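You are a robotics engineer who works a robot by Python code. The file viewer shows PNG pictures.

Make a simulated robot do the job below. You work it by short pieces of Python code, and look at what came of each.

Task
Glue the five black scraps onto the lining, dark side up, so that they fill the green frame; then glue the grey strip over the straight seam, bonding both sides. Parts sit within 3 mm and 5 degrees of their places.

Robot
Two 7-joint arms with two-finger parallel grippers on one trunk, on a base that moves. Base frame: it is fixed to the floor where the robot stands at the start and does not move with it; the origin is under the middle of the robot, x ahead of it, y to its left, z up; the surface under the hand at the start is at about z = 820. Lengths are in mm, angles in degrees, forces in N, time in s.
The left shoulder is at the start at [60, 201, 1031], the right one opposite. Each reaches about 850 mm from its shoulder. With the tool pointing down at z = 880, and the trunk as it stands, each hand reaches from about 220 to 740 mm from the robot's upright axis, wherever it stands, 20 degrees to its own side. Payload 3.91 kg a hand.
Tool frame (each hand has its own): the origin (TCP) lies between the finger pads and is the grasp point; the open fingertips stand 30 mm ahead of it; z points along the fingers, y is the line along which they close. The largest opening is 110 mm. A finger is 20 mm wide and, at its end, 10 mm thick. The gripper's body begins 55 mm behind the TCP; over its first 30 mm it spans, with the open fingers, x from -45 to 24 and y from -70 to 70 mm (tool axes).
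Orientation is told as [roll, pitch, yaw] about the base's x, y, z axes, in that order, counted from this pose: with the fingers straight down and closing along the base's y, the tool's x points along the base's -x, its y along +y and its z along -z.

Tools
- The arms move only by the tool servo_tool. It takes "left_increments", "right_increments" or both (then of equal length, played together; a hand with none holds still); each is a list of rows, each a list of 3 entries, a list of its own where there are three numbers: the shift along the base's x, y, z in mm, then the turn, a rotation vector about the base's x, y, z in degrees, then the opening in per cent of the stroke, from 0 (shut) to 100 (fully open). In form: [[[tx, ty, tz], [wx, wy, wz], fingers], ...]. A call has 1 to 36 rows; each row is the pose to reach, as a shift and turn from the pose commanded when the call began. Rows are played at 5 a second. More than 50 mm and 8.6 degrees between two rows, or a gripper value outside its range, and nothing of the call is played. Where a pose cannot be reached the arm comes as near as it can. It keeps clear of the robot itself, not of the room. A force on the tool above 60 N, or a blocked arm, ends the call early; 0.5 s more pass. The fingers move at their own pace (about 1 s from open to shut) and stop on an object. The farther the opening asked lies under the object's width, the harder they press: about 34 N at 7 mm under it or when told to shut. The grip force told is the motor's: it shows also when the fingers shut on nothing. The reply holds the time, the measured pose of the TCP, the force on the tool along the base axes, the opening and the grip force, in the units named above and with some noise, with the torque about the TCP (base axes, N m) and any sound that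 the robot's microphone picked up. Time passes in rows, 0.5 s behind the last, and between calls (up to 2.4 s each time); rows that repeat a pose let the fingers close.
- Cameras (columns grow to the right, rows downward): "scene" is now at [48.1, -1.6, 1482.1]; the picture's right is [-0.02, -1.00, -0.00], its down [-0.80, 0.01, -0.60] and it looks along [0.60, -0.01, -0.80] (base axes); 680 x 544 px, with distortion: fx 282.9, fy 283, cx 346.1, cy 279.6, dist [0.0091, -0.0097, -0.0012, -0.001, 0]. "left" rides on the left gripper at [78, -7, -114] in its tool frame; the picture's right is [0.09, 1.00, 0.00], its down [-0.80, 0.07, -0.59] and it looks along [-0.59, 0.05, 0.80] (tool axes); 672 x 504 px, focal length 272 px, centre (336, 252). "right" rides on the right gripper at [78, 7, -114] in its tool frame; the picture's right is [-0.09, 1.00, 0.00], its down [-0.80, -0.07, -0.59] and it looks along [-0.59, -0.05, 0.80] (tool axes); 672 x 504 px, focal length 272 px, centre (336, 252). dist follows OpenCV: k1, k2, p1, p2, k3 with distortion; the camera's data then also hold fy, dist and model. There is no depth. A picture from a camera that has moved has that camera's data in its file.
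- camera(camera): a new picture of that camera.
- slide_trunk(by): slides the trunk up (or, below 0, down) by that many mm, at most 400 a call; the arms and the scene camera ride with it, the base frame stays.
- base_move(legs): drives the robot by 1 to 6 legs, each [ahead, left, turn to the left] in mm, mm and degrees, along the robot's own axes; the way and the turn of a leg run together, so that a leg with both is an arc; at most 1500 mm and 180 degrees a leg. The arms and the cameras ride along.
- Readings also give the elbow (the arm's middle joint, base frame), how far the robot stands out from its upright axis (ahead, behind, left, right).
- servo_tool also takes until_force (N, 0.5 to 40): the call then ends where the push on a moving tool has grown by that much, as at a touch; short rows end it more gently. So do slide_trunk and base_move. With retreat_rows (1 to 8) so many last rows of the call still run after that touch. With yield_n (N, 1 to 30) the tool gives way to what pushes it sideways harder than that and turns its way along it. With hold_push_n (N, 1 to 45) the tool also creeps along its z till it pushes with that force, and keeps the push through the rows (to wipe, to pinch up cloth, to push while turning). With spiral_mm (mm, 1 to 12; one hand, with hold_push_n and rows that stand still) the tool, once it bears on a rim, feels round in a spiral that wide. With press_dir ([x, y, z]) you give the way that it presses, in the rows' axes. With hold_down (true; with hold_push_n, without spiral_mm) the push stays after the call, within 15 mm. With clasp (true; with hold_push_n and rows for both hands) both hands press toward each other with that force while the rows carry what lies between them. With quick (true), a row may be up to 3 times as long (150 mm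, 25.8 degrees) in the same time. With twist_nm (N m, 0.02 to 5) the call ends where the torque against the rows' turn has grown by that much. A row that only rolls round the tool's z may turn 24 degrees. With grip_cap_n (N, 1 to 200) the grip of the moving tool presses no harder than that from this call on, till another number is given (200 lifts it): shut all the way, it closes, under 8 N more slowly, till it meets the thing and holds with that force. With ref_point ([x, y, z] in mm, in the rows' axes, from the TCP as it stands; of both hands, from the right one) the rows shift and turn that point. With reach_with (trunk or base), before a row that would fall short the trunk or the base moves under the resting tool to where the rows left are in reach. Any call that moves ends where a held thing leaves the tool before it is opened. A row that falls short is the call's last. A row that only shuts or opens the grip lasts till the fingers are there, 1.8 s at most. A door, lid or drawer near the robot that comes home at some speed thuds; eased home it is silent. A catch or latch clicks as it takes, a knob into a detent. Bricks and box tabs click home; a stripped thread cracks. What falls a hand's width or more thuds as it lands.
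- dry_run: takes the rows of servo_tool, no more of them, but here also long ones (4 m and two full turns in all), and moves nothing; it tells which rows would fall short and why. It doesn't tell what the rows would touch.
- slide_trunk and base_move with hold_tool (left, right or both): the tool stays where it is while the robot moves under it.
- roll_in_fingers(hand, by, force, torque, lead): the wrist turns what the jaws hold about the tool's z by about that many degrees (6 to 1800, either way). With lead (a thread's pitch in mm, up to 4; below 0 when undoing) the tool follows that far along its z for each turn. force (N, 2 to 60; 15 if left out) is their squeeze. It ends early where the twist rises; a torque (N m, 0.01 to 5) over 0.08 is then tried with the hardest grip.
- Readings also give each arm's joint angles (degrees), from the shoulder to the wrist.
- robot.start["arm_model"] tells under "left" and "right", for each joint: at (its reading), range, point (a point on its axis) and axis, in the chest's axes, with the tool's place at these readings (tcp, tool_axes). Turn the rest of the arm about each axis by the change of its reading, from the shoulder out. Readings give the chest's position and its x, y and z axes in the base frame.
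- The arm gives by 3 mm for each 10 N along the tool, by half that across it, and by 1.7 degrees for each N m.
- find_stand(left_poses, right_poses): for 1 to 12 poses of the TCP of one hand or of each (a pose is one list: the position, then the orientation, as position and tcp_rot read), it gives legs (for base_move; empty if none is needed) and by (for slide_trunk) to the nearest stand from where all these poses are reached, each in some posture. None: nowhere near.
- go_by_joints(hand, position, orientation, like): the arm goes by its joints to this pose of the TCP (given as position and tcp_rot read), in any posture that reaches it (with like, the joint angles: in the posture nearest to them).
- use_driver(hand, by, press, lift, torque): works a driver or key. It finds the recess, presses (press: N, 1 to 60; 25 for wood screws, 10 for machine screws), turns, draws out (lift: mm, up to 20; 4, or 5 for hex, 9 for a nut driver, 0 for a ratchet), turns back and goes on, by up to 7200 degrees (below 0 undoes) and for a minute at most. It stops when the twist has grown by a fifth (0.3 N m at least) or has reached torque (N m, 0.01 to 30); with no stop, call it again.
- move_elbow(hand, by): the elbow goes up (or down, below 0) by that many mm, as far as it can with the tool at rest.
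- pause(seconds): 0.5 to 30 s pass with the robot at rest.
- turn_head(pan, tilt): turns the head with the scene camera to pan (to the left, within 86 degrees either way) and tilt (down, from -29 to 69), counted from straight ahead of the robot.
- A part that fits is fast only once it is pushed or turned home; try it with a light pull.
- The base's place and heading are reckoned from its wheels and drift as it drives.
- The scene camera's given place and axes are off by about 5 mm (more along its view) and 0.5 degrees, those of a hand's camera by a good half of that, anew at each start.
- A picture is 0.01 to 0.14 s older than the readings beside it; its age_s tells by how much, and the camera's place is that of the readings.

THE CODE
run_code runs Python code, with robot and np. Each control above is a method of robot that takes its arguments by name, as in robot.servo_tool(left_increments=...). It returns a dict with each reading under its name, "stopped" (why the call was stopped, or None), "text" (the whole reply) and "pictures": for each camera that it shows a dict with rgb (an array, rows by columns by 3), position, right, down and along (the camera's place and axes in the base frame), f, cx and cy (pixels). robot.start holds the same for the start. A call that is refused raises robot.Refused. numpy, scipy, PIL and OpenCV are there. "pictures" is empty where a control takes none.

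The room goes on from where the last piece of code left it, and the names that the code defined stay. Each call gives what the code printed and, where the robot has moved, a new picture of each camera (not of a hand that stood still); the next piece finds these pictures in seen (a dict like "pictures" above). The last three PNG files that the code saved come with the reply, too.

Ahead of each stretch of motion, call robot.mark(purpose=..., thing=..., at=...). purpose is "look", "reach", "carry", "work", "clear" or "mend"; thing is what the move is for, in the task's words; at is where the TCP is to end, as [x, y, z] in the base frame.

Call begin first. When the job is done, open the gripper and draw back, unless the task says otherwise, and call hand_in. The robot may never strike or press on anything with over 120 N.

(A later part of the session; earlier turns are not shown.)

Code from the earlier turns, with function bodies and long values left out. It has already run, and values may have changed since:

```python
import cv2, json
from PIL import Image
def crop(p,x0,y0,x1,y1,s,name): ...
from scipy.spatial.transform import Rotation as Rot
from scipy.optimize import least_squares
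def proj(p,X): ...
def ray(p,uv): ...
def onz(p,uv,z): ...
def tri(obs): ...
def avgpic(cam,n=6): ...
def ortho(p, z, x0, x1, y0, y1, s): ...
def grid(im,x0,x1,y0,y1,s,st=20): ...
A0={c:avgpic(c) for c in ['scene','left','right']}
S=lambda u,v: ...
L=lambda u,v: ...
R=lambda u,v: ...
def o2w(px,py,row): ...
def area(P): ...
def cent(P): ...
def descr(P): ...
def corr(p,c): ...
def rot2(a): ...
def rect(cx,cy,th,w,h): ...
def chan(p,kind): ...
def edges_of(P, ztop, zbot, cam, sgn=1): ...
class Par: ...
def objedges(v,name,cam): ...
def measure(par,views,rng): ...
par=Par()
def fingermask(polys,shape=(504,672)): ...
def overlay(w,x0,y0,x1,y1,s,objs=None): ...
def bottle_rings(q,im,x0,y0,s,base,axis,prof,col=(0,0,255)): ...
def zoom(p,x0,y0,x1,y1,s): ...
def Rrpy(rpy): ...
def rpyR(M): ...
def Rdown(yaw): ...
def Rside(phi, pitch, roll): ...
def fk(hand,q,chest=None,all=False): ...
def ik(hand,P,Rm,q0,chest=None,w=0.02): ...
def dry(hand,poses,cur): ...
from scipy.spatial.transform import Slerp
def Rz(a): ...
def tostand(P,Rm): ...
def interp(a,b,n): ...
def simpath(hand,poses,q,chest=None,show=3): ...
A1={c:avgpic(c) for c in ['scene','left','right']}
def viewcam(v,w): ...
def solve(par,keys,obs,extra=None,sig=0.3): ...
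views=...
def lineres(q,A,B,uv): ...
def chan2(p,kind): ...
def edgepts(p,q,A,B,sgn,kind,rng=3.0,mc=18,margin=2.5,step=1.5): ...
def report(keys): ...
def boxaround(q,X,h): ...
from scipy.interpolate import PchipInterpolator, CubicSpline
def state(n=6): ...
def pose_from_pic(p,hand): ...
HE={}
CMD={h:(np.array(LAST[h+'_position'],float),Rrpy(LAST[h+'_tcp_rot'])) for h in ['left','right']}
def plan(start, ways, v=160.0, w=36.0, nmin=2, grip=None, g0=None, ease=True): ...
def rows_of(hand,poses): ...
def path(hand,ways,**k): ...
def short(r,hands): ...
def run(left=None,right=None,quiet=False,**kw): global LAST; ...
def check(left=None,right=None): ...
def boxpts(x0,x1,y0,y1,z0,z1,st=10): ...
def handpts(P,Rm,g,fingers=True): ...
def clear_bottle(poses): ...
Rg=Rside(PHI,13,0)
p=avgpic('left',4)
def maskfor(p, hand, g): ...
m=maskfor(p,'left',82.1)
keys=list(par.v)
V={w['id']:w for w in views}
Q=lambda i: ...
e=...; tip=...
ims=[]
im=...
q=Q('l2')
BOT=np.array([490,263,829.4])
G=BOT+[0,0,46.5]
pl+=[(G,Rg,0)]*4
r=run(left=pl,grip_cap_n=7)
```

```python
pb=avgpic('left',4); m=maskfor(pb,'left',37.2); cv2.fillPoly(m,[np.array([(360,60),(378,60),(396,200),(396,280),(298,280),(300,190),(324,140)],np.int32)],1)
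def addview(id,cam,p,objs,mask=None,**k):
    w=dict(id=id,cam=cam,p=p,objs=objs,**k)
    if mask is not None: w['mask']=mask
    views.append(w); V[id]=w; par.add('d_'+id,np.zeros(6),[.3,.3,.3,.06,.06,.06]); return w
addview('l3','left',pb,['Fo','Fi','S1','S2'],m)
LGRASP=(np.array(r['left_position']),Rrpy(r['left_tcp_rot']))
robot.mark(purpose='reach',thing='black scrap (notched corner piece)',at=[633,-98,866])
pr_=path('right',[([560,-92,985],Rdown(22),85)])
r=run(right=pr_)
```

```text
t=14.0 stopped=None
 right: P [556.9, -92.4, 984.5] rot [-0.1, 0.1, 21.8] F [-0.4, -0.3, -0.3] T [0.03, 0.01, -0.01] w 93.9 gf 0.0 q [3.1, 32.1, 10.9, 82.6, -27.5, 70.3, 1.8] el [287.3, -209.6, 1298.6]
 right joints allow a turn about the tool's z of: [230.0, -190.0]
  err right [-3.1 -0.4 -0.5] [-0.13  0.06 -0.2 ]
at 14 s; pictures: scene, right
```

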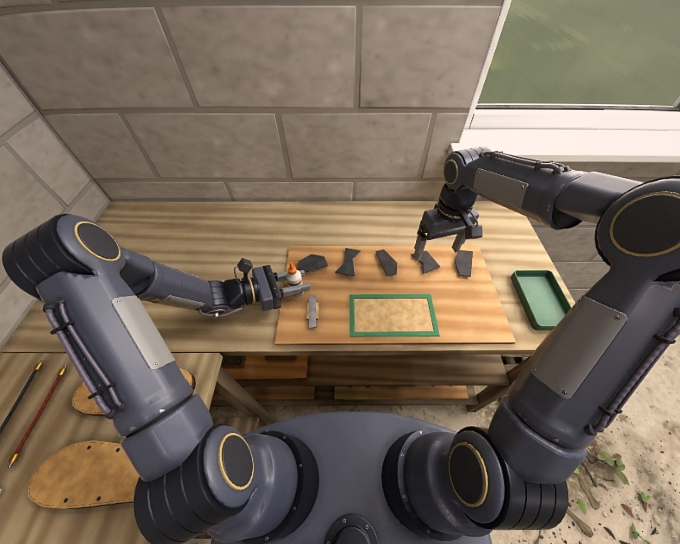

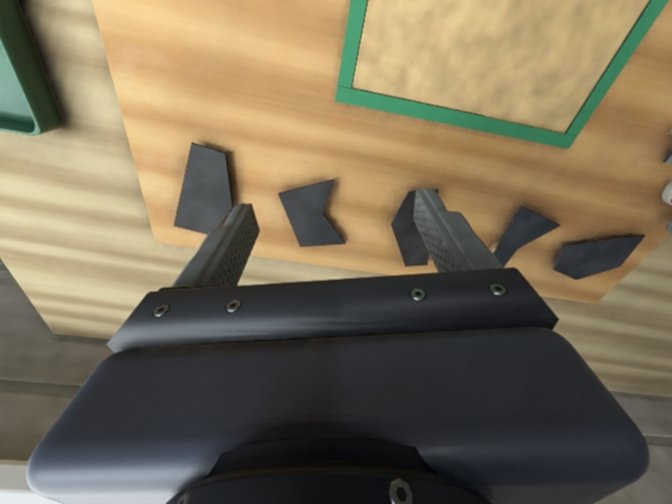

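```python
for h,sg in (('left',-1),('right',1)):
    a=np.radians(5*sg); t=np.radians(36.4)
    HE[h]=(np.array([77.9,6.8*sg,-113.7]),HE[h][1])
def HEaxes(sg):
    a=np.radians(5*sg); M=Rz(5*sg)@np.array([[0,-np.cos(t),-np.sin(t)],[1,0,0],[0,-np.sin(t),np.cos(t)]]); return M
np.set_printoptions(precision=4)
print(HE['right'][1],HEaxes(1),HE['left'][1],HEaxes(-1),sep='\n')
np.set_printoptions(precision=2)
HE['right']=(HE['right'][0],HEaxes(1)); HE['left']=(HE['left'][0],HEaxes(-1))
def here(h,p=None):
    p=p or robot.camera(camera=h)['pictures'][h]; P,Rm=pose_from_pic(p,h)
    print(h,'at',P,rpyR(Rm),'minus cmd',P-CMD[h][0],np.degrees(Rot.from_matrix(Rm@CMD[h][1].T).as_rotvec())); return P,Rm
p=avgpic('right',4); here('right',p); here('left',pb); here('right',A1['right']); here('right',A0['right']); here('left',A1['left']); here('left',A0['left'])
addview('r2','right',p,['Fo','Fi','S1','S2','S3','S4','S5'],maskfor(p,'right',93.7))
import time; t0=time.time()
keys=list(par.v)
for rng in [3,1.5]:
    obs=measure(par,views,rng); print(solve(par,keys,obs))
report(keys); print(time.time()-t0)
Image.fromarray(overlay(V['r2'],150,0,672,300,2.7)).save('a.png')
```

```text
[[-0.0871 -0.8015 -0.5916]
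 [ 0.9962 -0.0696 -0.0524]
 [ 0.0008 -0.5939  0.8046]]
[[-0.0872 -0.8018 -0.5912]
 [ 0.9962 -0.0702 -0.0517]
 [ 0.     -0.5934  0.8049]]
[[ 0.0872 -0.8016 -0.5915]
 [ 0.9962  0.0709  0.0507]
 [ 0.0013 -0.5938  0.8047]]
[[ 0.0872 -0.8018 -0.5912]
 [ 0.9962  0.0702  0.0517]
 [ 0.     -0.5934  0.8049]]
right at [558.03 -92.74 985.34] [-0.1  -0.02 21.89] minus cmd [-1.97 -0.74  0.34] [-0.09 -0.06 -0.11]
left at [489.09 263.09 876.08] [  0.08  76.85 120.15] minus cmd [-0.91  0.09  0.18] [0.12 0.09 0.07]
right at [ 430.81  -84.19 1153.27] [0.04 0.02 6.99] minus cmd [-129.19    7.81  168.27] [  0.04   0.03 -15.01]
right at [ 398.25 -202.53 1152.95] [-0.05 -0.03 -0.1 ] minus cmd [-161.75 -110.53  167.95] [ -0.04  -0.04 -22.1 ]
left at [ 413.25  258.36 1098.89] [-0.02  0.08  6.98] minus cmd [-76.75  -4.64 222.99] [ 79.48 -39.66 -93.25]
left at [ 421.55  141.06 1097.93] [-0.07 -0.03  0.  ] minus cmd [ -68.45 -121.94  222.03] [ 78.44 -45.37 -98.58]
(0.11, 6828)
(0.11, 6821)
c_scene [-7.42 -5.    0.09 -0.07 -0.11 -0.08] [1.37 1.52 1.61 0.11 0.1  0.08]
c_left [-4.74  0.27 -0.46  0.04  0.24  0.23] [0.58 0.37 1.1  0.05 0.05 0.07]
c_right [ 0.58  1.13  1.98 -0.23 -0.13  0.18] [0.75 0.7  1.18 0.08 0.06 0.07]
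S1 area 4229 c [588.5 239.8] len [88.3 37.  40.5 47.5 46.6] ang [ 77.9  90.2 124.1 128.  119.7] dir [ -63.4   26.4   82.3  134.2 -165.4]
S2 area 3680 c [604.8 132.1] len [58.5 65.1 41.2 48.2 55.7 48.3] ang [ 68.1  72.2 222.1  65.6  79.1 212.9] dir [ -97.2   10.5  -31.6   82.8 -176.3  150.8]
S3 area 3782 c [615.7  17.6] len [30.6 41.  64.4 28.  99.1] ang [ 89.5 114.7 138.2 107.7  89.9] dir [ -67.8   -2.6   39.3  111.6 -158.3]
S4 area 3519 c [633.4 -98.2] len [60.2 69.3 54.3 46.3 39.9] ang [ 59.   90.   99.7  62.8 228.5] dir [ -58.7   31.4  111.6 -131.2 -179.7]
S5 area 4413 c [ 640.1 -210.2] len [ 31.4 100.6  41.2  49.1  56.1] ang [100.6 102.1  79.1 114.9 143.3] dir [ -89.7  -11.8   89.   154.2 -169.2]
F [444.43  -0.52   6.46 100.79 200.76  12.71] [0.71 0.49 0.07 0.28 0.39 0.22]
zF [831.55] [0.86]
tF [2.67 1.74] [0.23 0.22]
zS [839.16   2.98] [0.85 0.19]
T [427.89 209.17  10.51  98.42  18.51] [0.71 0.39 0.16 0.6  0.65]
zT [839.75   2.2 ] [0.87 0.33]
odo [ 0.19  1.65 -0.09] [0.41 0.59 0.05]
b_scene [ 0.16 -0.04  0.07] [0.04 0.06 0.12]
b_left [ 0.04 -0.23 -0.12] [0.07 0.09 0.25]
b_right [-0.13 -0.34 -0.05] [0.07 0.1  0.2 ]
158.09352374076843
at 14 s; pictures: a.png
```

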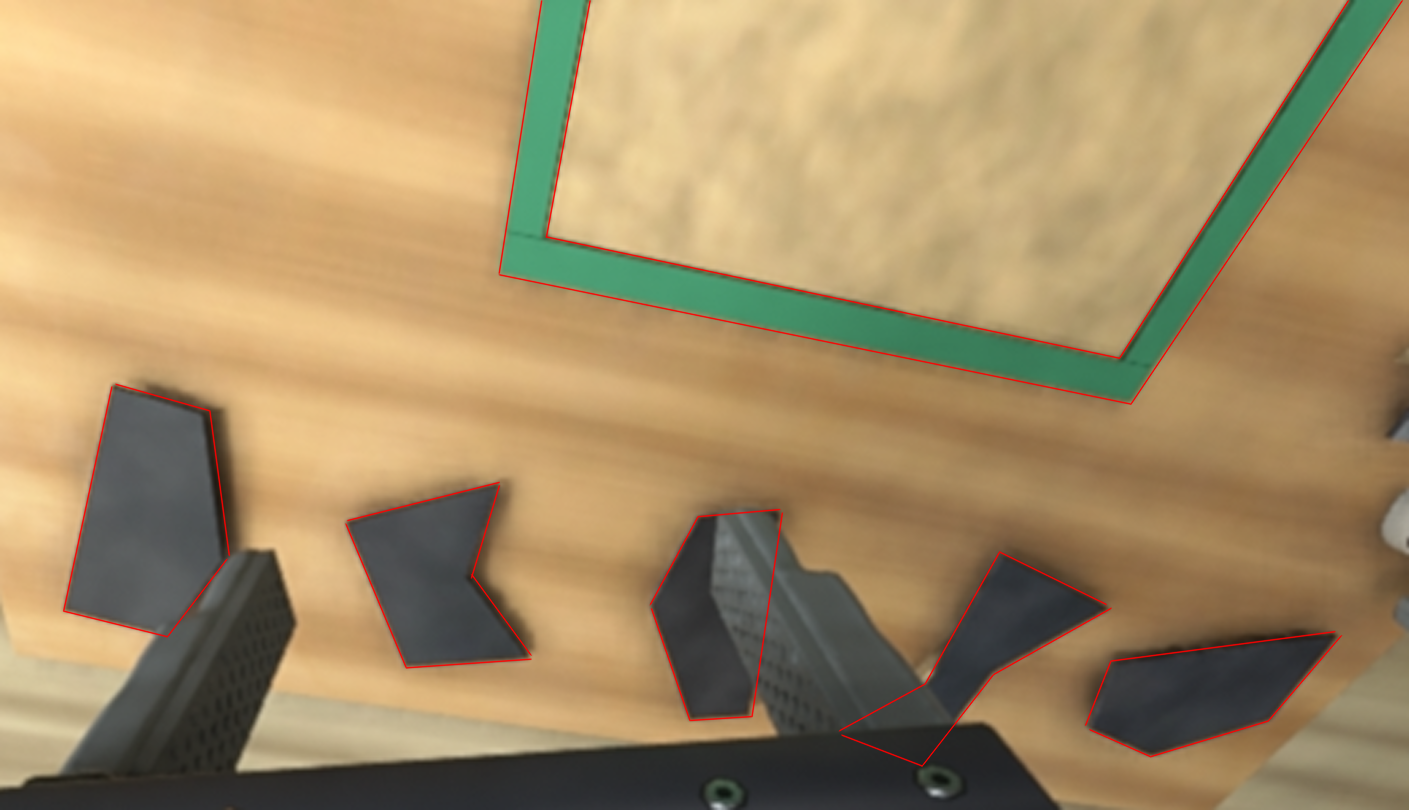

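```python
def rv(w):
    return cv2.Rodrigues(np.radians(np.asarray(w,float)))[0]
def corr(p,c):
    q=dict(p)
    if '_M' not in p or p.get('_Mk') is not p['right']:
        M=np.stack([p['right'],p['down'],p['along']],1); U,_,Vt=np.linalg.svd(M); p['_M']=U@Vt; p['_Mk']=p['right']
    M=p['_M']; q['position']=p['position']+M@c[:3]; M2=M@rv(c[3:6])
    q['right'],q['down'],q['along']=M2[:,0],M2[:,1],M2[:,2]; q['_M']=M2; q['_Mk']=q['right']
    return q
def Rz(a): return rv([0,0,a])
def edges_of(P,ztop,zbot,cam,sgn=1):
    B=np.roll(P,-1,0); e=B-P; n=np.stack([e[:,1],-e[:,0]],1)*sgn
    z=np.where(((cam[:2]-(P+B)/2)*n).sum(1)>0,zbot,ztop)
    return np.stack([np.c_[P,z],np.c_[B,z]],1)
def objkeys(name):
    if name in('Fo','Fi'): return ['F','zF','tF']
    if name=='T': return ['T','zT']
    return [name,'zS']
KIND={'dark':0,'green':1,'grey':2}
def solve(par,keys,obs,extra=None,sig=0.3,iters=6):
    off={};n=0
    for k in keys: off[k]=n; n+=par.v[k].size
    G_={}
    for w,name,i,uv in obs:
        p=w['p']; d=ray(p,uv); x=np.stack([d@p['right'],d@p['down'],d@p['along']],1); x/=x[:,2:]
        G_.setdefault(w['id'],[w,{}])[1].setdefault(name,[]).append((i,x))
    for id,(w,o) in G_.items():
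        for name in o:
            o[name]=(np.concatenate([np.full(len(x),i) for i,x in o[name]]),np.vstack([x for i,x in o[name]]),np.concatenate([np.full(len(x),min(1,4/len(x))) for i,x in o[name]]))
    def res(v,w,name,dat,q=None):
        q=q or viewcam(v,w); E,sgn,kind=objedges(v,name,q['position']); E=np.asarray(E)
        N=np.cross(E[:,0]-q['position'],E[:,1]-q['position'])@np.stack([q['right'],q['down'],q['along']],1); N/=np.linalg.norm(N[:,:2],axis=1,keepdims=True)
        return (dat[1]*N[dat[0]]).sum(1)*q['f']*sgn-v['b_'+w['cam']][KIND[kind]]
    def pert(v,k,j,h):
        v2=dict(v); a=v[k].copy(); a.flat[j]+=h; v2[k]=a; return v2
    h=1e-4
    for it in range(iters):
        v=par.v; H=np.zeros((n,n)); g=np.zeros(n); es=[]
        for id,(w,o) in G_.items():
            q=viewcam(v,w); ck=[k for k in ['c_'+w['cam'],'d_'+id]+(['odo'] if w.get('old') else []) if k in off]
            qp=[(off[k]+j,viewcam(pert(v,k,j,h),w)) for k in ck for j in range(v[k].size)]
            for name,dat in o.items():
                r0=res(v,w,name,dat,q); es.append(r0); cols=[];J=[]
                for c,q2 in qp: cols.append(c); J.append((res(v,w,name,dat,q2)-r0)/h)
                for k in objkeys(name)+['b_'+w['cam']]:
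                    if k in off:
                        for j in range(v[k].size): cols.append(off[k]+j); J.append((res(pert(v,k,j,h),w,name,dat,q)-r0)/h)
                if not cols: continue
                J=np.array(J).T; s_=sig*w.get('sig',1); wt=dat[2]/s_**2/(1+(r0/s_)**2/2)
                H[np.ix_(cols,cols)]+=J.T@(J*wt[:,None]); g[cols]+=J.T@(wt*r0)
        for k in keys:
            sl=slice(off[k],off[k]+v[k].size)
            if k in par.pri:
                s2=np.broadcast_to(par.pri[k][1],v[k].shape).ravel()**2; H[sl,sl]+=np.diag(1/s2); g[sl]+=(v[k]-par.pri[k][0]).ravel()/s2
            else: H[sl,sl]+=1e-4*np.eye(v[k].size)
        if extra:
            r0=extra(v); J=np.array([(extra(pert(v,k,j,h))-r0)/h for k in keys for j in range(v[k].size)]).T; H+=J.T@J; g+=J.T@r0
        dx=-np.linalg.solve(H,g); par.v=par.unpack(keys,par.pack(keys)+dx)
        if np.abs(dx).max()<.01: break
    sd=par.unpack(keys,np.sqrt(np.diag(np.linalg.inv(H)))); par.sd={k:sd[k] for k in keys}
    es=np.concatenate(es); return round(float(np.median(np.abs(es))),3),len(es)
t0=time.time(); print(solve(par,keys,obs),time.time()-t0); report(['c_right','F','zF','zS'])
def notchgrasp(P):
    e=P[2]-P[1]; e/=np.linalg.norm(e); nrm=np.array([-e[1],e[0]]); L_=(P-P[1])@np.stack([e,nrm],1)
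    t0_=(L_[0,1]-L_[4,1])/(L_[4,0]-L_[0,0]); t3=(L_[3,1]-L_[4,1])/(L_[3,0]-L_[4,0]); a=20*t3/(t0_+t3)
    s=L_[4,0]-a+10; wd=L_[4,1]+a*t0_
    return P[1]+e*s+nrm*wd/2,np.degrees(np.arctan2(e[1],e[0])),wd
c,yw,wd=notchgrasp(par.v['S4']); print(c,yw,wd)
robot.mark(purpose='reach',thing='black scrap (notched corner piece)',at=[*c.round().tolist(),866])
r=run(right=path('right',[([c[0]+1.5,c[1],886],Rdown(yw),60)],v=130))
```

```text
(0.116, 6821) 1.40596342086792
c_right [ 0.6   1.09  2.   -0.22 -0.12  0.19] [0.73 0.66 1.17 0.07 0.06 0.07]
F [444.39  -0.48   6.45 100.81 200.79  12.66] [0.71 0.48 0.07 0.26 0.37 0.19]
zF [831.49] [0.85]
zS [839.13   2.97] [0.84 0.17]
[635.86 -99.92] 31.33476553909219 43.66695733435064
t=16.1 stopped=None
 right: P [635.4, -101.0, 886.4] rot [-0.1, 0.1, 31.3] F [0.0, -0.3, -0.1] T [0.01, 0.0, 0.04] w 71.0 gf 0.0 q [7.2, 50.6, 10.0, 67.0, -30.7, 65.8, -11.5] el [362.6, -196.3, 1220.4]
 right joints allow a turn about the tool's z of: [230.0, -170.0]
  err right [-2.  -1.1  0.4] [-0.14  0.03 -0.03]
at 16 s; pictures: scene, right
```

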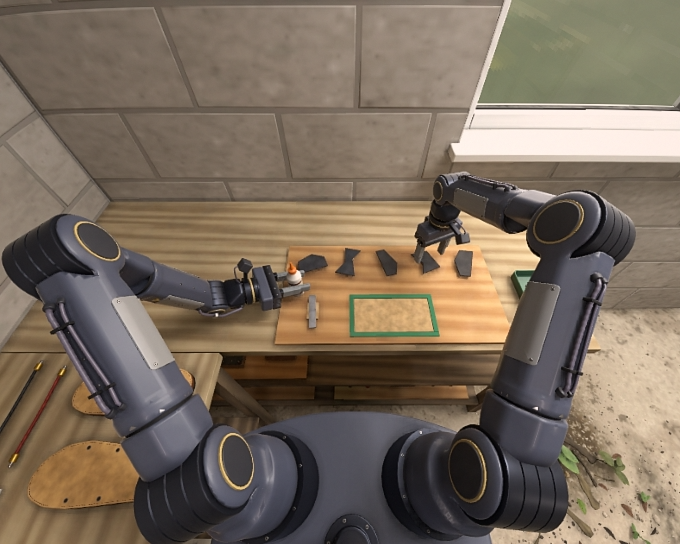

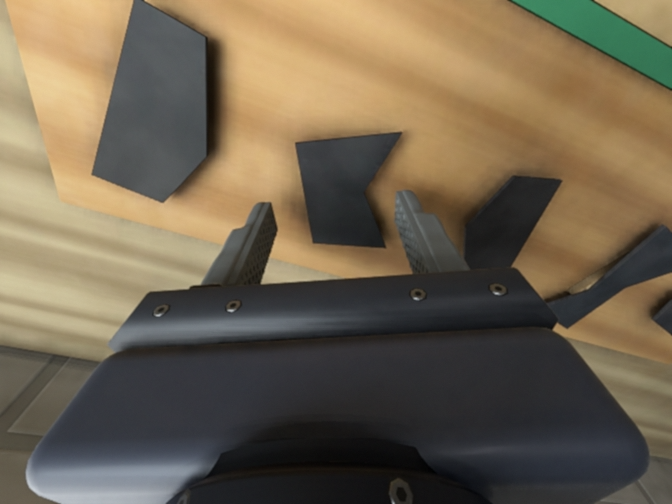

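```python
p=avgpic('right',4); here('right',p)
addview('r3','right',p,['Fo','Fi','S2','S3','S4','S5'],maskfor(p,'right',66))
keys=list(par.v)
for rng in [3,1.5]:
    obs=measure(par,views,rng); print(solve(par,keys,obs))
report(keys)
def toolcam(hand,c=None):
    t,M=HE[hand]; return corr(dict(position=t,right=M[:,0],down=M[:,1],along=M[:,2],f=271.7,cx=336.,cy=252.),par.v['c_'+hand] if c is None else c)
def fingerview(p,hand,g,s=14,hw=22,draw=True):
    q=toolcam(hand); ims=[]
    for sg in (-1,1):
        X=np.array([[10,sg*(g/2+10),30],[10,sg*g/2,30],[-10,sg*g/2,30],[-10,sg*g/2,0],[10,sg*g/2,0],[10,sg*g/2,30]],float)
        c=proj(q,X[1]).round().astype(int); b=(c[0]-hw,c[1]-12,c[0]+hw,c[1]+40); im=zoom(p,*b,s)
        if draw: cv2.polylines(im,[((proj(q,X)+.5-b[:2])*s*16).astype(np.int32)],False,(255,0,0),1,cv2.LINE_AA,4)
        cv2.putText(im,str(b[:2]),(5,15),0,.5,(255,255,255),1); ims.append(im)
    return np.hstack(ims)
Image.fromarray(overlay(V['r3'],80,0,580,290,2.8)).save('a.png')
Image.fromarray(fingerview(p,'right',66)).save('b.png'); Image.fromarray(fingerview(A1['right'],'right',110)).save('c.png')
```

```text
right at [ 635.03 -101.82  885.76] [-0.01  0.03 31.19] minus cmd [-2.34 -1.9  -0.24] [-0.02  0.02 -0.15]
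(0.121, 7529)
(0.121, 7519)
c_scene [-7.44 -5.07 -0.45 -0.08 -0.1  -0.08] [1.32 1.44 1.34 0.11 0.1  0.07]
c_left [-4.72  0.47 -0.69  0.05  0.26  0.21] [0.53 0.33 0.95 0.05 0.04 0.06]
c_right [ 0.54  1.79  1.66 -0.17 -0.17  0.16] [0.68 0.55 0.99 0.06 0.05 0.06]
S1 area 4199 c [588.5 239.8] len [87.6 36.9 40.4 47.6 46.2] ang [ 78.8  90.1 124.3 128.1 118.8] dir [ -63.4   26.5   82.3  134.2 -164.5]
S2 area 3633 c [604.7 132.1] len [58.6 65.1 41.1 47.9 55.9 48. ] ang [ 67.6  71.9 222.8  65.2  79.  213.5] dir [ -97.3   10.8  -32.    82.8 -176.2  150.3]
S3 area 3734 c [615.7  17.4] len [30.1 40.9 64.6 27.4 98.7] ang [ 90.  114.6 137.6 107.8  90. ] dir [ -68.5   -3.1   39.3  111.5 -158.5]
S4 area 3473 c [633.4 -98.3] len [60.5 69.1 53.9 47.4 39.7] ang [ 56.7  90.   99.8  62.5 231. ] dir [ -58.7   31.3  111.5 -131.   178. ]
S5 area 4382 c [ 640.4 -210.4] len [ 30.3 100.8  41.1  48.5  56.7] ang [102.6 100.9  79.4 114.8 142.3] dir [ -91.   -11.8   88.7  153.9 -168.4]
F [444.26  -0.57   6.46 101.04 201.13  12.5 ] [0.66 0.45 0.07 0.17 0.27 0.1 ]
zF [831.56] [0.8]
tF [2.59 1.63] [0.18 0.17]
zS [839.     2.84] [0.78 0.14]
T [427.72 209.26  10.52  98.26  18.29] [0.64 0.36 0.15 0.55 0.6 ]
zT [839.74   2.16] [0.81 0.31]
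odo [ 0.05  1.69 -0.09] [0.4  0.55 0.05]
b_scene [0.21 0.   0.11] [0.03 0.04 0.11]
b_left [ 0.15 -0.16 -0.02] [0.05 0.05 0.24]
b_right [-0.05 -0.27  0.02] [0.05 0.06 0.21]
at 16 s; pictures: a.png, b.png, c.png
```

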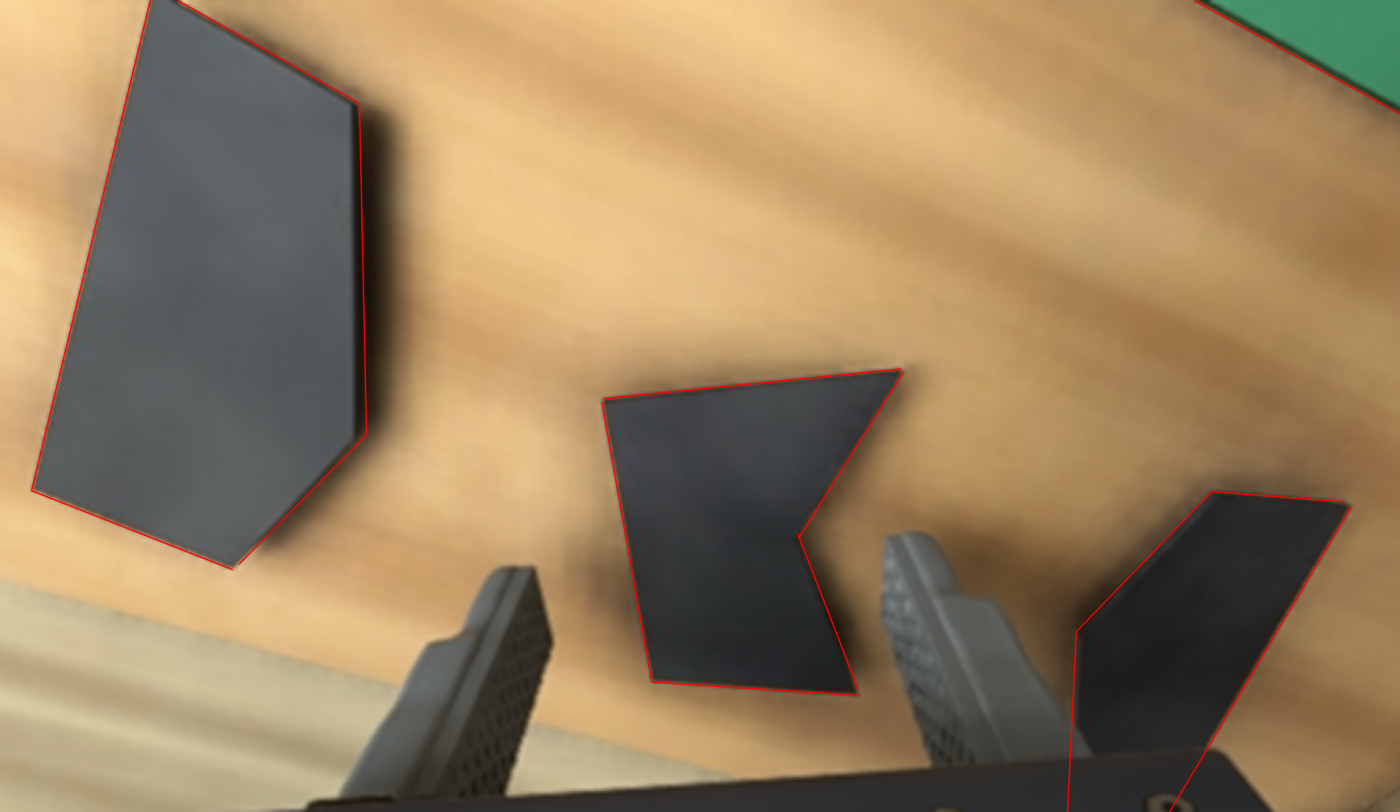

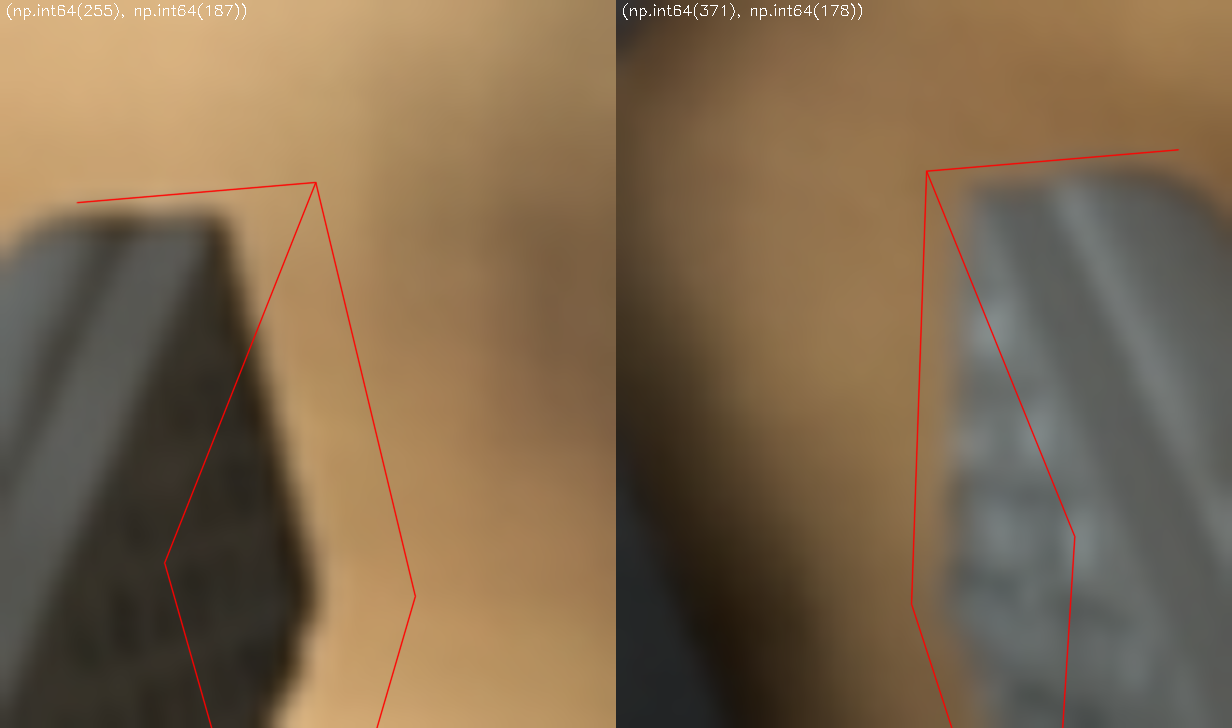

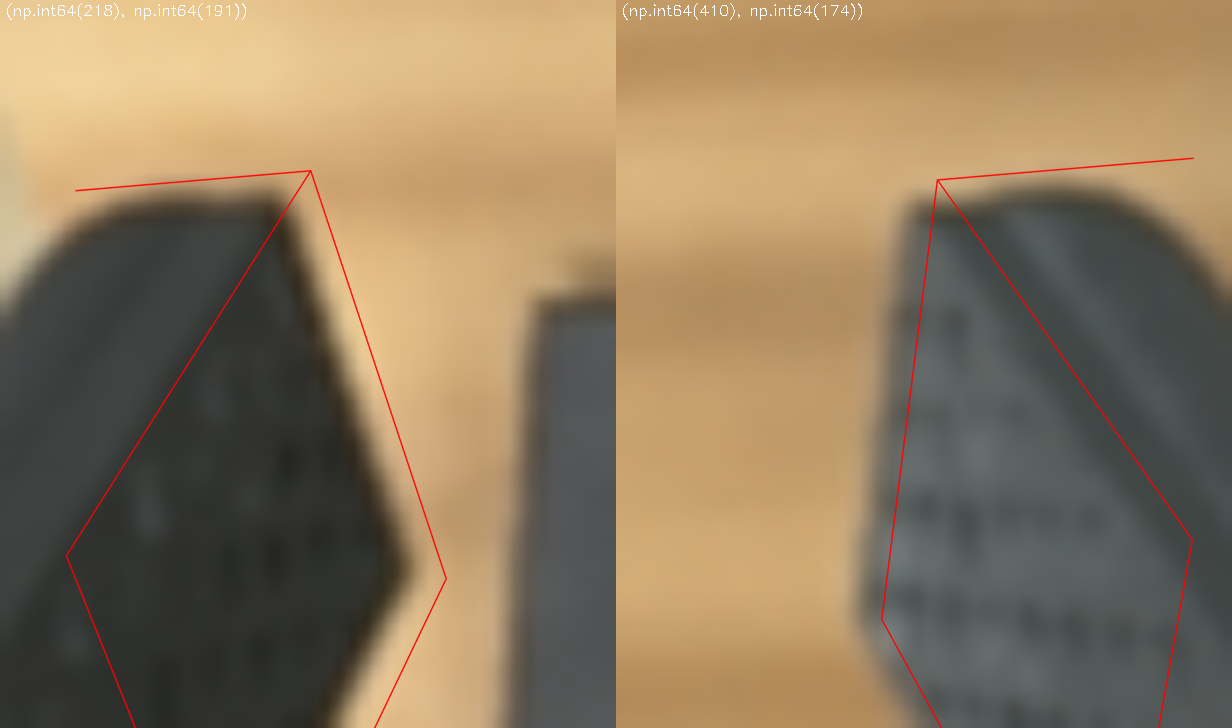

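```python
FOBS=[(110,-1,1,(237.9,204.2)),(110,-1,-1,(247.2,231.2)),(110,1,1,(430.1,188.0)),(110,1,-1,(426.6,217.2)),(71,-1,1,(270.8,201.5)),(71,-1,-1,(277.7,229.4)),(71,1,1,(395.6,190.9)),(71,1,-1,(393.8,220.7))]
par.add('fw',[9.7,0.,0.],[.6,.3,.5])
def fing(v):
    q=toolcam('right',v['c_right']); X=np.array([[sx*v['fw'][0],sy*((g+v['fw'][1]+(v['fw'][2] if g==71 else 0))/2),30] for g,sy,sx,uv in FOBS])
    return ((proj(q,X)-np.array([f[3] for f in FOBS]))/0.5).ravel()
keys=list(par.v); V['r3']['mask']=maskfor(p,'right',71)
obs=measure(par,views,1.5); print(solve(par,keys,obs,fing)); report(keys); print(fing(par.v)*.5)
print({k:par.v[k] for k in par.v if k[:2]=='d_'})
c,yw,wd=notchgrasp(par.v['S4']); print(c,yw,wd)
```

```text
(0.12, 7527)
c_scene [-8.12 -4.97 -0.01 -0.09 -0.1  -0.07] [1.22 1.4  0.95 0.11 0.09 0.06]
c_left [-4.37  0.41 -1.01  0.06  0.27  0.23] [0.35 0.33 0.57 0.05 0.04 0.05]
c_right [ 1.71  1.52  1.35 -0.15 -0.17  0.17] [0.18 0.21 0.5  0.06 0.05 0.05]
S1 area 4193 c [587.7 240.1] len [87.7 36.9 40.4 47.5 46.2] ang [ 78.7  90.1 124.2 128.1 118.9] dir [ -63.4   26.5   82.3  134.2 -164.7]
S2 area 3634 c [603.9 132.5] len [58.5 65.1 41.1 48.  55.7 48. ] ang [ 67.8  71.9 222.8  65.2  79.  213.4] dir [ -97.3   10.8  -32.    82.7 -176.2  150.4]
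S3 area 3732 c [614.8  18. ] len [30.1 40.9 64.6 27.5 98.7] ang [ 90.1 114.6 137.6 107.8  90. ] dir [ -68.5   -3.1   39.3  111.5 -158.5]
S4 area 3470 c [632.5 -97.5] len [60.4 69.1 53.9 47.4 39.6] ang [ 56.7  90.   99.8  62.5 231. ] dir [ -58.7   31.3  111.5 -131.   178. ]
S5 area 4384 c [ 639.4 -209.4] len [ 30.2 100.7  41.1  49.1  56.1] ang [103.1 100.9  79.4 114.7 141.9] dir [ -91.   -11.9   88.7  154.  -167.9]
F [443.66   0.14   6.44 100.88 200.8   12.48] [0.33 0.2  0.05 0.15 0.2  0.1 ]
zF [832.17] [0.4]
tF [2.59 1.62] [0.18 0.17]
zS [839.57   2.87] [0.4  0.14]
T [427.2  209.63  10.5   98.09  18.25] [0.36 0.24 0.14 0.54 0.6 ]
zT [840.33   2.14] [0.43 0.3 ]
odo [ 0.02  1.72 -0.1 ] [0.38 0.54 0.05]
b_scene [0.2  0.   0.11] [0.03 0.04 0.11]
b_left [ 0.13 -0.16 -0.01] [0.05 0.05 0.24]
b_right [-0.09 -0.27  0.03] [0.05 0.06 0.21]
fw [9.45 0.14 0.23] [0.12 0.27 0.3 ]
[ 0.16 -0.02  0.11  0.42  0.08 -0.07 -0.02  0.3  -0.   -0.09  0.23 -0.19 -0.34 -0.02  0.27 -0.64]
{'d_s0': array([ 0.02,  0.02, -0.02, -0.01,  0.  , -0.  ]), 'd_l0': array([-0.26,  0.15,  0.03, -0.01, -0.02, -0.01]), 'd_r0': array([ 0.25, -0.09, -0.14,  0.01,  0.05, -0.  ]), 'd_s1': array([-0.04, -0.04,  0.02,  0.01, -0.01,  0.  ]), 'd_l1': array([ 0.15, -0.28,  0.22,  0.07,  0.03, -0.01]), 'd_r1': array([-0.14, -0.01,  0.01,  0.  , -0.07,  0.  ]), 'd_l2': array([ 0.01,  0.46, -0.04, -0.07,  0.  ,  0.07]), 'd_l3': array([ 0.05, -0.32, -0.23,  0.01, -0.  , -0.04]), 'd_r2': array([-0.16, -0.15,  0.38, -0.  ,  0.04,  0.01]), 'd_r3': array([-0.2 ,  0.45, -0.27, -0.04, -0.07,  0.01])}
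[634.54 -99.74] 31.31236424986423 43.001673210141014
at 16 s; pictures: none, as the robot has not moved
```

```python
def rebase(h,p=None):
    p=p or robot.camera(camera=h)['pictures'][h]; CMD[h]=pose_from_pic(p,h)
rebase('right')
r=run(right=path('right',[([c[0],c[1],866.4],Rdown(yw),50)],v=45))
p=avgpic('right',4); here('right',p)
```

```text
t=17.7 stopped=None
 right: P [633.9, -97.4, 868.0] rot [-0.1, 0.0, 31.3] F [0.7, 0.1, 0.1] T [-0.01, 0.01, 0.0] w 59.3 gf 0.0 q [7.4, 52.1, 9.4, 68.1, -31.2, 63.1, -10.7] el [370.2, -196.7, 1214.8]
 right joints allow a turn about the tool's z of: [230.0, -170.0]
  err right [-0.6  2.3  1.6] [-0.09 -0.05 -0.01]
right at [635.21 -98.71 866.64] [-0.2  -0.09 31.2 ] minus cmd [0.67 1.04 0.24] [-0.13 -0.18 -0.11]
at 18 s; pictures: scene, right
```

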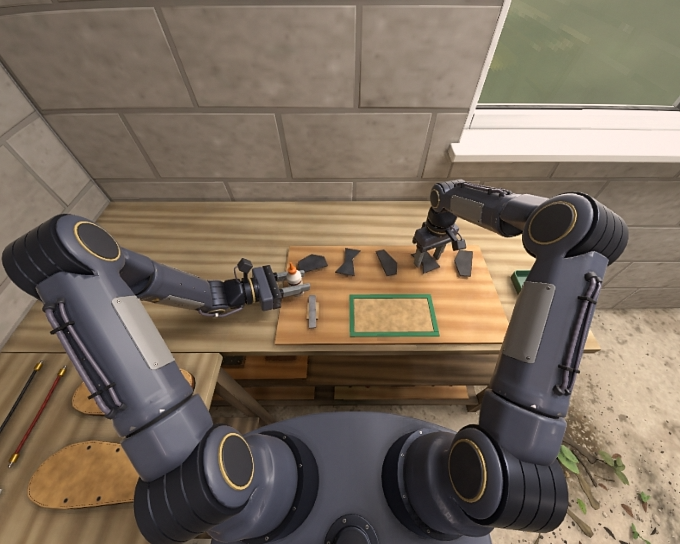

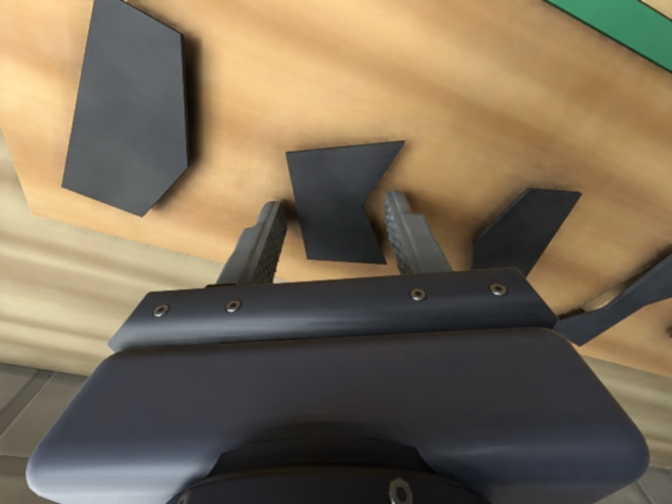

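```python
def locate(id,sigp=1.0,sigr=.1,rngs=(3,1.5)):
    w=V[id]; par.pri['d_'+id]=(np.zeros(6),np.array([sigp]*3+[sigr]*3))
    for rng in rngs:
        o=measure(par,[w],rng); s=solve(par,['d_'+id],o)
    q=viewcam(par.v,w); tc=toolcam(w['cam']); Mq=np.stack([q['right'],q['down'],q['along']],1); Mt=np.stack([tc['right'],tc['down'],tc['along']],1)
    Rm=Mq@Mt.T; P=q['position']-Rm@tc['position']
    print(id,s,'d',par.v['d_'+id],'TCP by picture',P,rpyR(Rm),'tips',P+Rm[:,2]*30); return P,Rm
addview('r4','right',p,['Fo','Fi','S2','S3','S4','S5'],maskfor(p,'right',59.3))
P,Rm=locate('r4'); locate('r3'); locate('r2')
Image.fromarray(overlay(V['r4'],240,120,440,290,6)).save('a.png'); print(c)
```

```text
r4 (0.133, 682) d [-0.6  -0.72 -0.74 -0.04 -0.03  0.1 ] TCP by picture [634.65 -99.72 866.87] [-0.17 -0.13 31.1 ] tips [634.76 -99.76 836.87]
r3 (0.114, 699) d [-0.19  0.51 -0.28 -0.02 -0.07  0.01] TCP by picture [ 635.44 -102.02  886.32] [-0.06  0.01 31.14] tips [ 635.45 -102.05  856.32]
r2 (0.127, 789) d [-0.34 -0.17  0.53 -0.    0.07  0.02] TCP by picture [558.25 -92.86 984.82] [-0.04 -0.03 21.92] tips [558.28 -92.87 954.82]
[634.54 -99.74]
at 18 s; pictures: a.png
```

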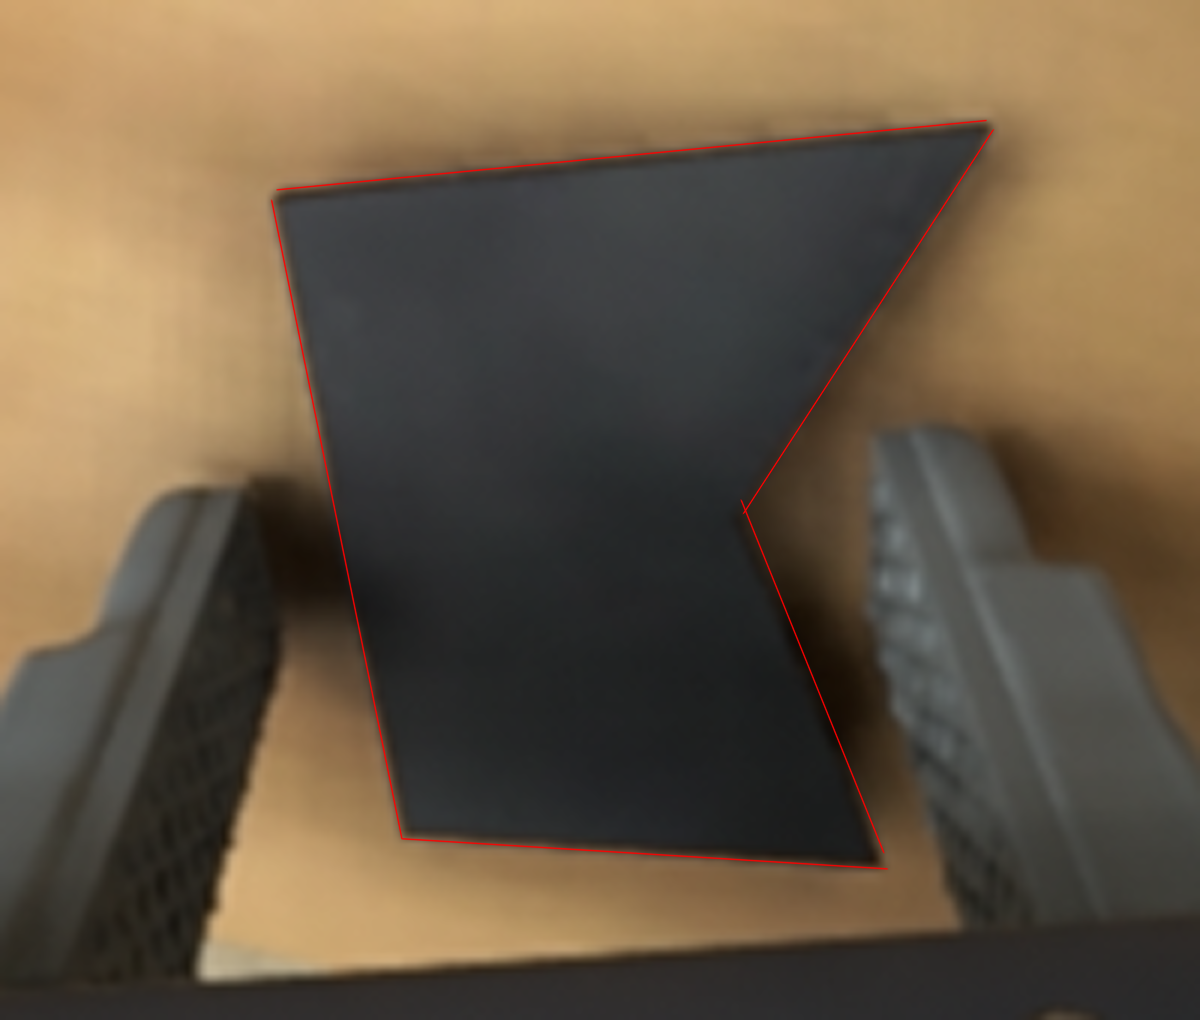

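```python
def plan(start,ways,v=160.,w=36.,nmin=2,g0=None,ease=True):
    pts=[start]+[(np.array(a[0],float),a[1]) for a in ways]
    d=[max(np.linalg.norm(b[0]-a[0])/(ww[3] if len(ww)>3 else v),np.degrees(Rot.from_matrix(b[1]@a[1].T).magnitude())/w,1e-3) for a,b,ww in zip(pts[:-1],pts[1:],ways)]
    T=np.r_[0,np.cumsum(d)]; Pp=np.array([a[0] for a in pts]); Rr=Rot.from_matrix([a[1] for a in pts])
    fp=PchipInterpolator(T,Pp) if len(pts)>2 else (lambda t:Pp[0]+(Pp[1]-Pp[0])*t/T[1])
    fr=Slerp(T,Rr)
    n=max(nmin,int(np.ceil(T[-1]*5+(1.35 if ease else 0))))
    wts=np.ones(n)
    if ease and n>=4: wts[0]=.55; wts[-1]=.35; wts[-2]=.75
    ts=np.minimum(np.cumsum(wts)/wts.sum()*T[-1],T[-1])
    gs=[g0]
    for a in ways: gs.append(a[2] if len(a)>2 and a[2] is not None else gs[-1])
    # the opening of a waypoint is asked for, as one step, as soon as its leg begins
    return [(np.array(fp(t)),fr(t).as_matrix(),float(gs[min(len(gs)-1,max(1,np.searchsorted(T,t)))])) for t in ts]
CMD['right']=(P,CMD['right'][1])
Pg=np.array([c[0],c[1],866.4]); Rq=Rdown(yw)
rows=[(Pg,Rq,50),(Pg,Rq,0),(Pg,Rq,0),(Pg,Rq,0)]
r=run(right=rows,grip_cap_n=10)
```

```text
t=20.0 stopped=None
 right: P [634.4, -97.1, 867.6] rot [-0.3, -0.3, 31.2] F [0.5, 0.8, 1.3] T [0.02, -0.04, -0.01] w 42.1 gf 6.9 q [7.4, 52.1, 9.4, 68.2, -31.3, 62.8, -10.7] el [370.2, -196.7, 1214.8]
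 right joints allow a turn about the tool's z of: [230.0, -170.0]
  err right [-0.1  2.6  1.2] [-0.1  -0.41 -0.11]
at 20 s; pictures: scene, right
```

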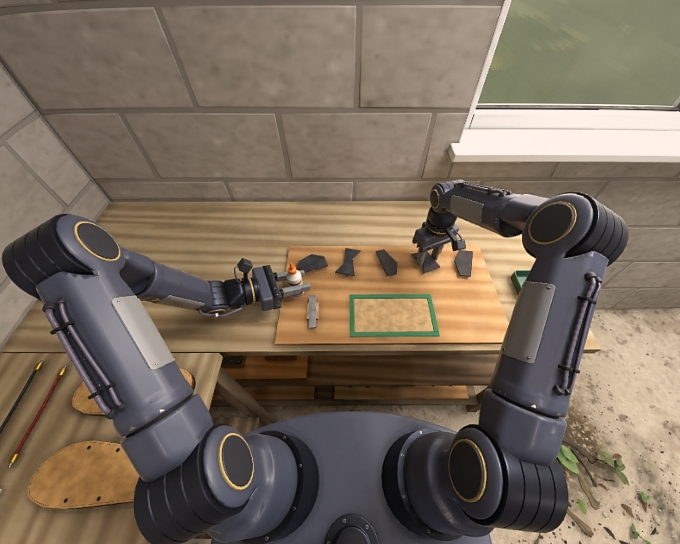

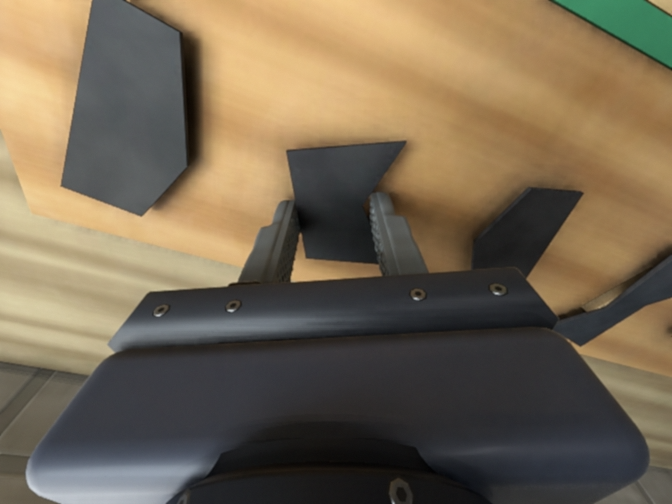

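```python
robot.mark(purpose='carry',thing='black scrap (notched corner piece)',at=[478,-62,863])
r=run(right=path('right',[([634,-100,886],Rdown(yw)),([585,-150,925],Rdown(60))],v=110))
SN=['S1','S2','S3','S4','S5']
def layout(verbose=True):
    F=par.v['F']; hu,hv=F[3]/2,F[4]/2
    loc={k:par.v[k]-cent(par.v[k]) for k in SN}
    x0=np.array([-25,-58,-26.5, 0,43,187.3, 0,80,-21.5, 24,-68,58.7, 0,2,1.3, .8,.8,.8])
    pairs=[('S1',2,'S4',4),('S1',3,'S4',3),('S1',4,'S5',1),('S4',2,'S5',1),('S5',3,'S2',5),('S5',4,'S2',4),('S3',1,'S2',2),('S3',2,'S2',1)]
    walls=[('S1',0,0,-1),('S1',1,1,-1),('S4',0,1,-1),('S4',1,0,1),('S5',0,0,-1),('S5',2,0,1),('S2',3,0,-1),('S2',0,0,1),('S3',0,0,-1),('S3',3,0,1),('S3',4,1,1)]
    def place(x): return {k:loc[k]@rot2(x[3*i+2]).T+x[3*i:3*i+2] for i,k in enumerate(SN)}
    def f(x):
        Pp=place(x); r=[]
        for a,i,b,j in pairs:
            A=Pp[a][[i,(i+1)%len(Pp[a])]]; B=Pp[b][[j,(j+1)%len(Pp[b])]]; e=B[1]-B[0]; n=np.array([e[1],-e[0]])/np.linalg.norm(e)
            r+=list((A-B[0])@n-x[15])
        for a,i,ax,s in walls:
            A=Pp[a][[i,(i+1)%len(Pp[a])]]; r+=list((hu,hv)[ax]-s*A[:,ax]-x[16])
        return np.array(r)
    s=least_squares(f,x0,loss='soft_l1',f_scale=.3); Pp=place(s.x)
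    if verbose: print('gaps',s.x[15:17],'res',s.fun.round(1)); print(s.x[:15].reshape(5,3))
    return Pp,s.x[:15].reshape(5,3)
LAY,LX=layout()
def f2w(uv): F=par.v['F']; return np.asarray(uv,float)@rot2(F[2]).T+F[:2]
def w2f(xy): F=par.v['F']; return (np.asarray(xy,float)-F[:2])@rot2(F[2])
for k in SN: print(k,LAY[k].round(1).tolist())
def drawlay(extra=[],s=6):
    im=np.full((120*s,220*s,3),255,np.uint8); T=lambda P:(np.c_[110-np.asarray(P)[:,1],60-np.asarray(P)[:,0]]*s).astype(np.int32)
    cv2.polylines(im,[T(rect(0,0,0,par.v['F'][3],par.v['F'][4]))],True,(0,160,0),2)
    for k in SN: cv2.fillPoly(im,[T(LAY[k])],(70,70,70)); cv2.putText(im,k,tuple(T([cent(LAY[k])])[0]),0,.8,(255,255,0),2)
    for L_ in extra: cv2.polylines(im,[T(L_)],False,(255,255,255),3)
    return im
Image.fromarray(drawlay()).save('a.png')
```

```text
t=21.9 stopped=None
 right: P [585.2, -148.7, 926.3] rot [0.3, -0.2, 60.3] F [0.0, -0.5, -0.1] T [-0.03, -0.02, -0.03] w 42.1 gf 6.2 q [16.3, 38.8, 17.5, 79.6, -33.7, 66.2, -40.9] el [310.9, -247.4, 1258.2]
 right joints allow a turn about the tool's z of: [270.0, -140.0]
  err right [0.2 1.3 1.3] [0.32 0.16 0.3 ]
gaps [0.69 0.95] res [ 0.3 -0.1 -0.2  0.1  0.2 -0.2 -0.3  0.2  1.  -1.1 -1.1  1.2 -0.1  0.1  0.1 -0.1 -0.1  0.1 -0.1 -0.   0.2 -0.1  0.2 -0.2 -0.1  0.  -0.  -0.1 -0.1 -0.1 -0.
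 -0.2  0.1  0.1  0.2  0.2 -0.   0. ]
[[-24.32 -57.42 -26.47]
 [  3.07  42.74 187.2 ]
 [ -1.55  80.14 -21.5 ]
 [ 25.01 -63.47  58.41]
 [  2.37   1.41   1.18]]
S1 [[-49.6, -11.8], [-49.4, -99.5], [-12.5, -99.5], [10.2, -66.1], [-4.3, -20.8]]
S2 [[49.5, 13.0], [49.7, 71.5], [-12.3, 51.4], [-49.5, 68.7], [-49.6, 20.7], [5.1, 31.3]]
S3 [[-49.4, 99.4], [-49.4, 69.3], [-12.1, 52.3], [49.3, 72.0], [49.3, 99.5]]
S4 [[-11.1, -99.2], [49.3, -99.5], [49.7, -30.5], [-3.4, -21.0], [10.8, -66.3]]
S5 [[-49.6, 18.8], [-49.5, -11.4], [49.5, -30.0], [49.6, 11.1], [5.1, 31.7]]
at 22 s; pictures: scene, right, a.png
```

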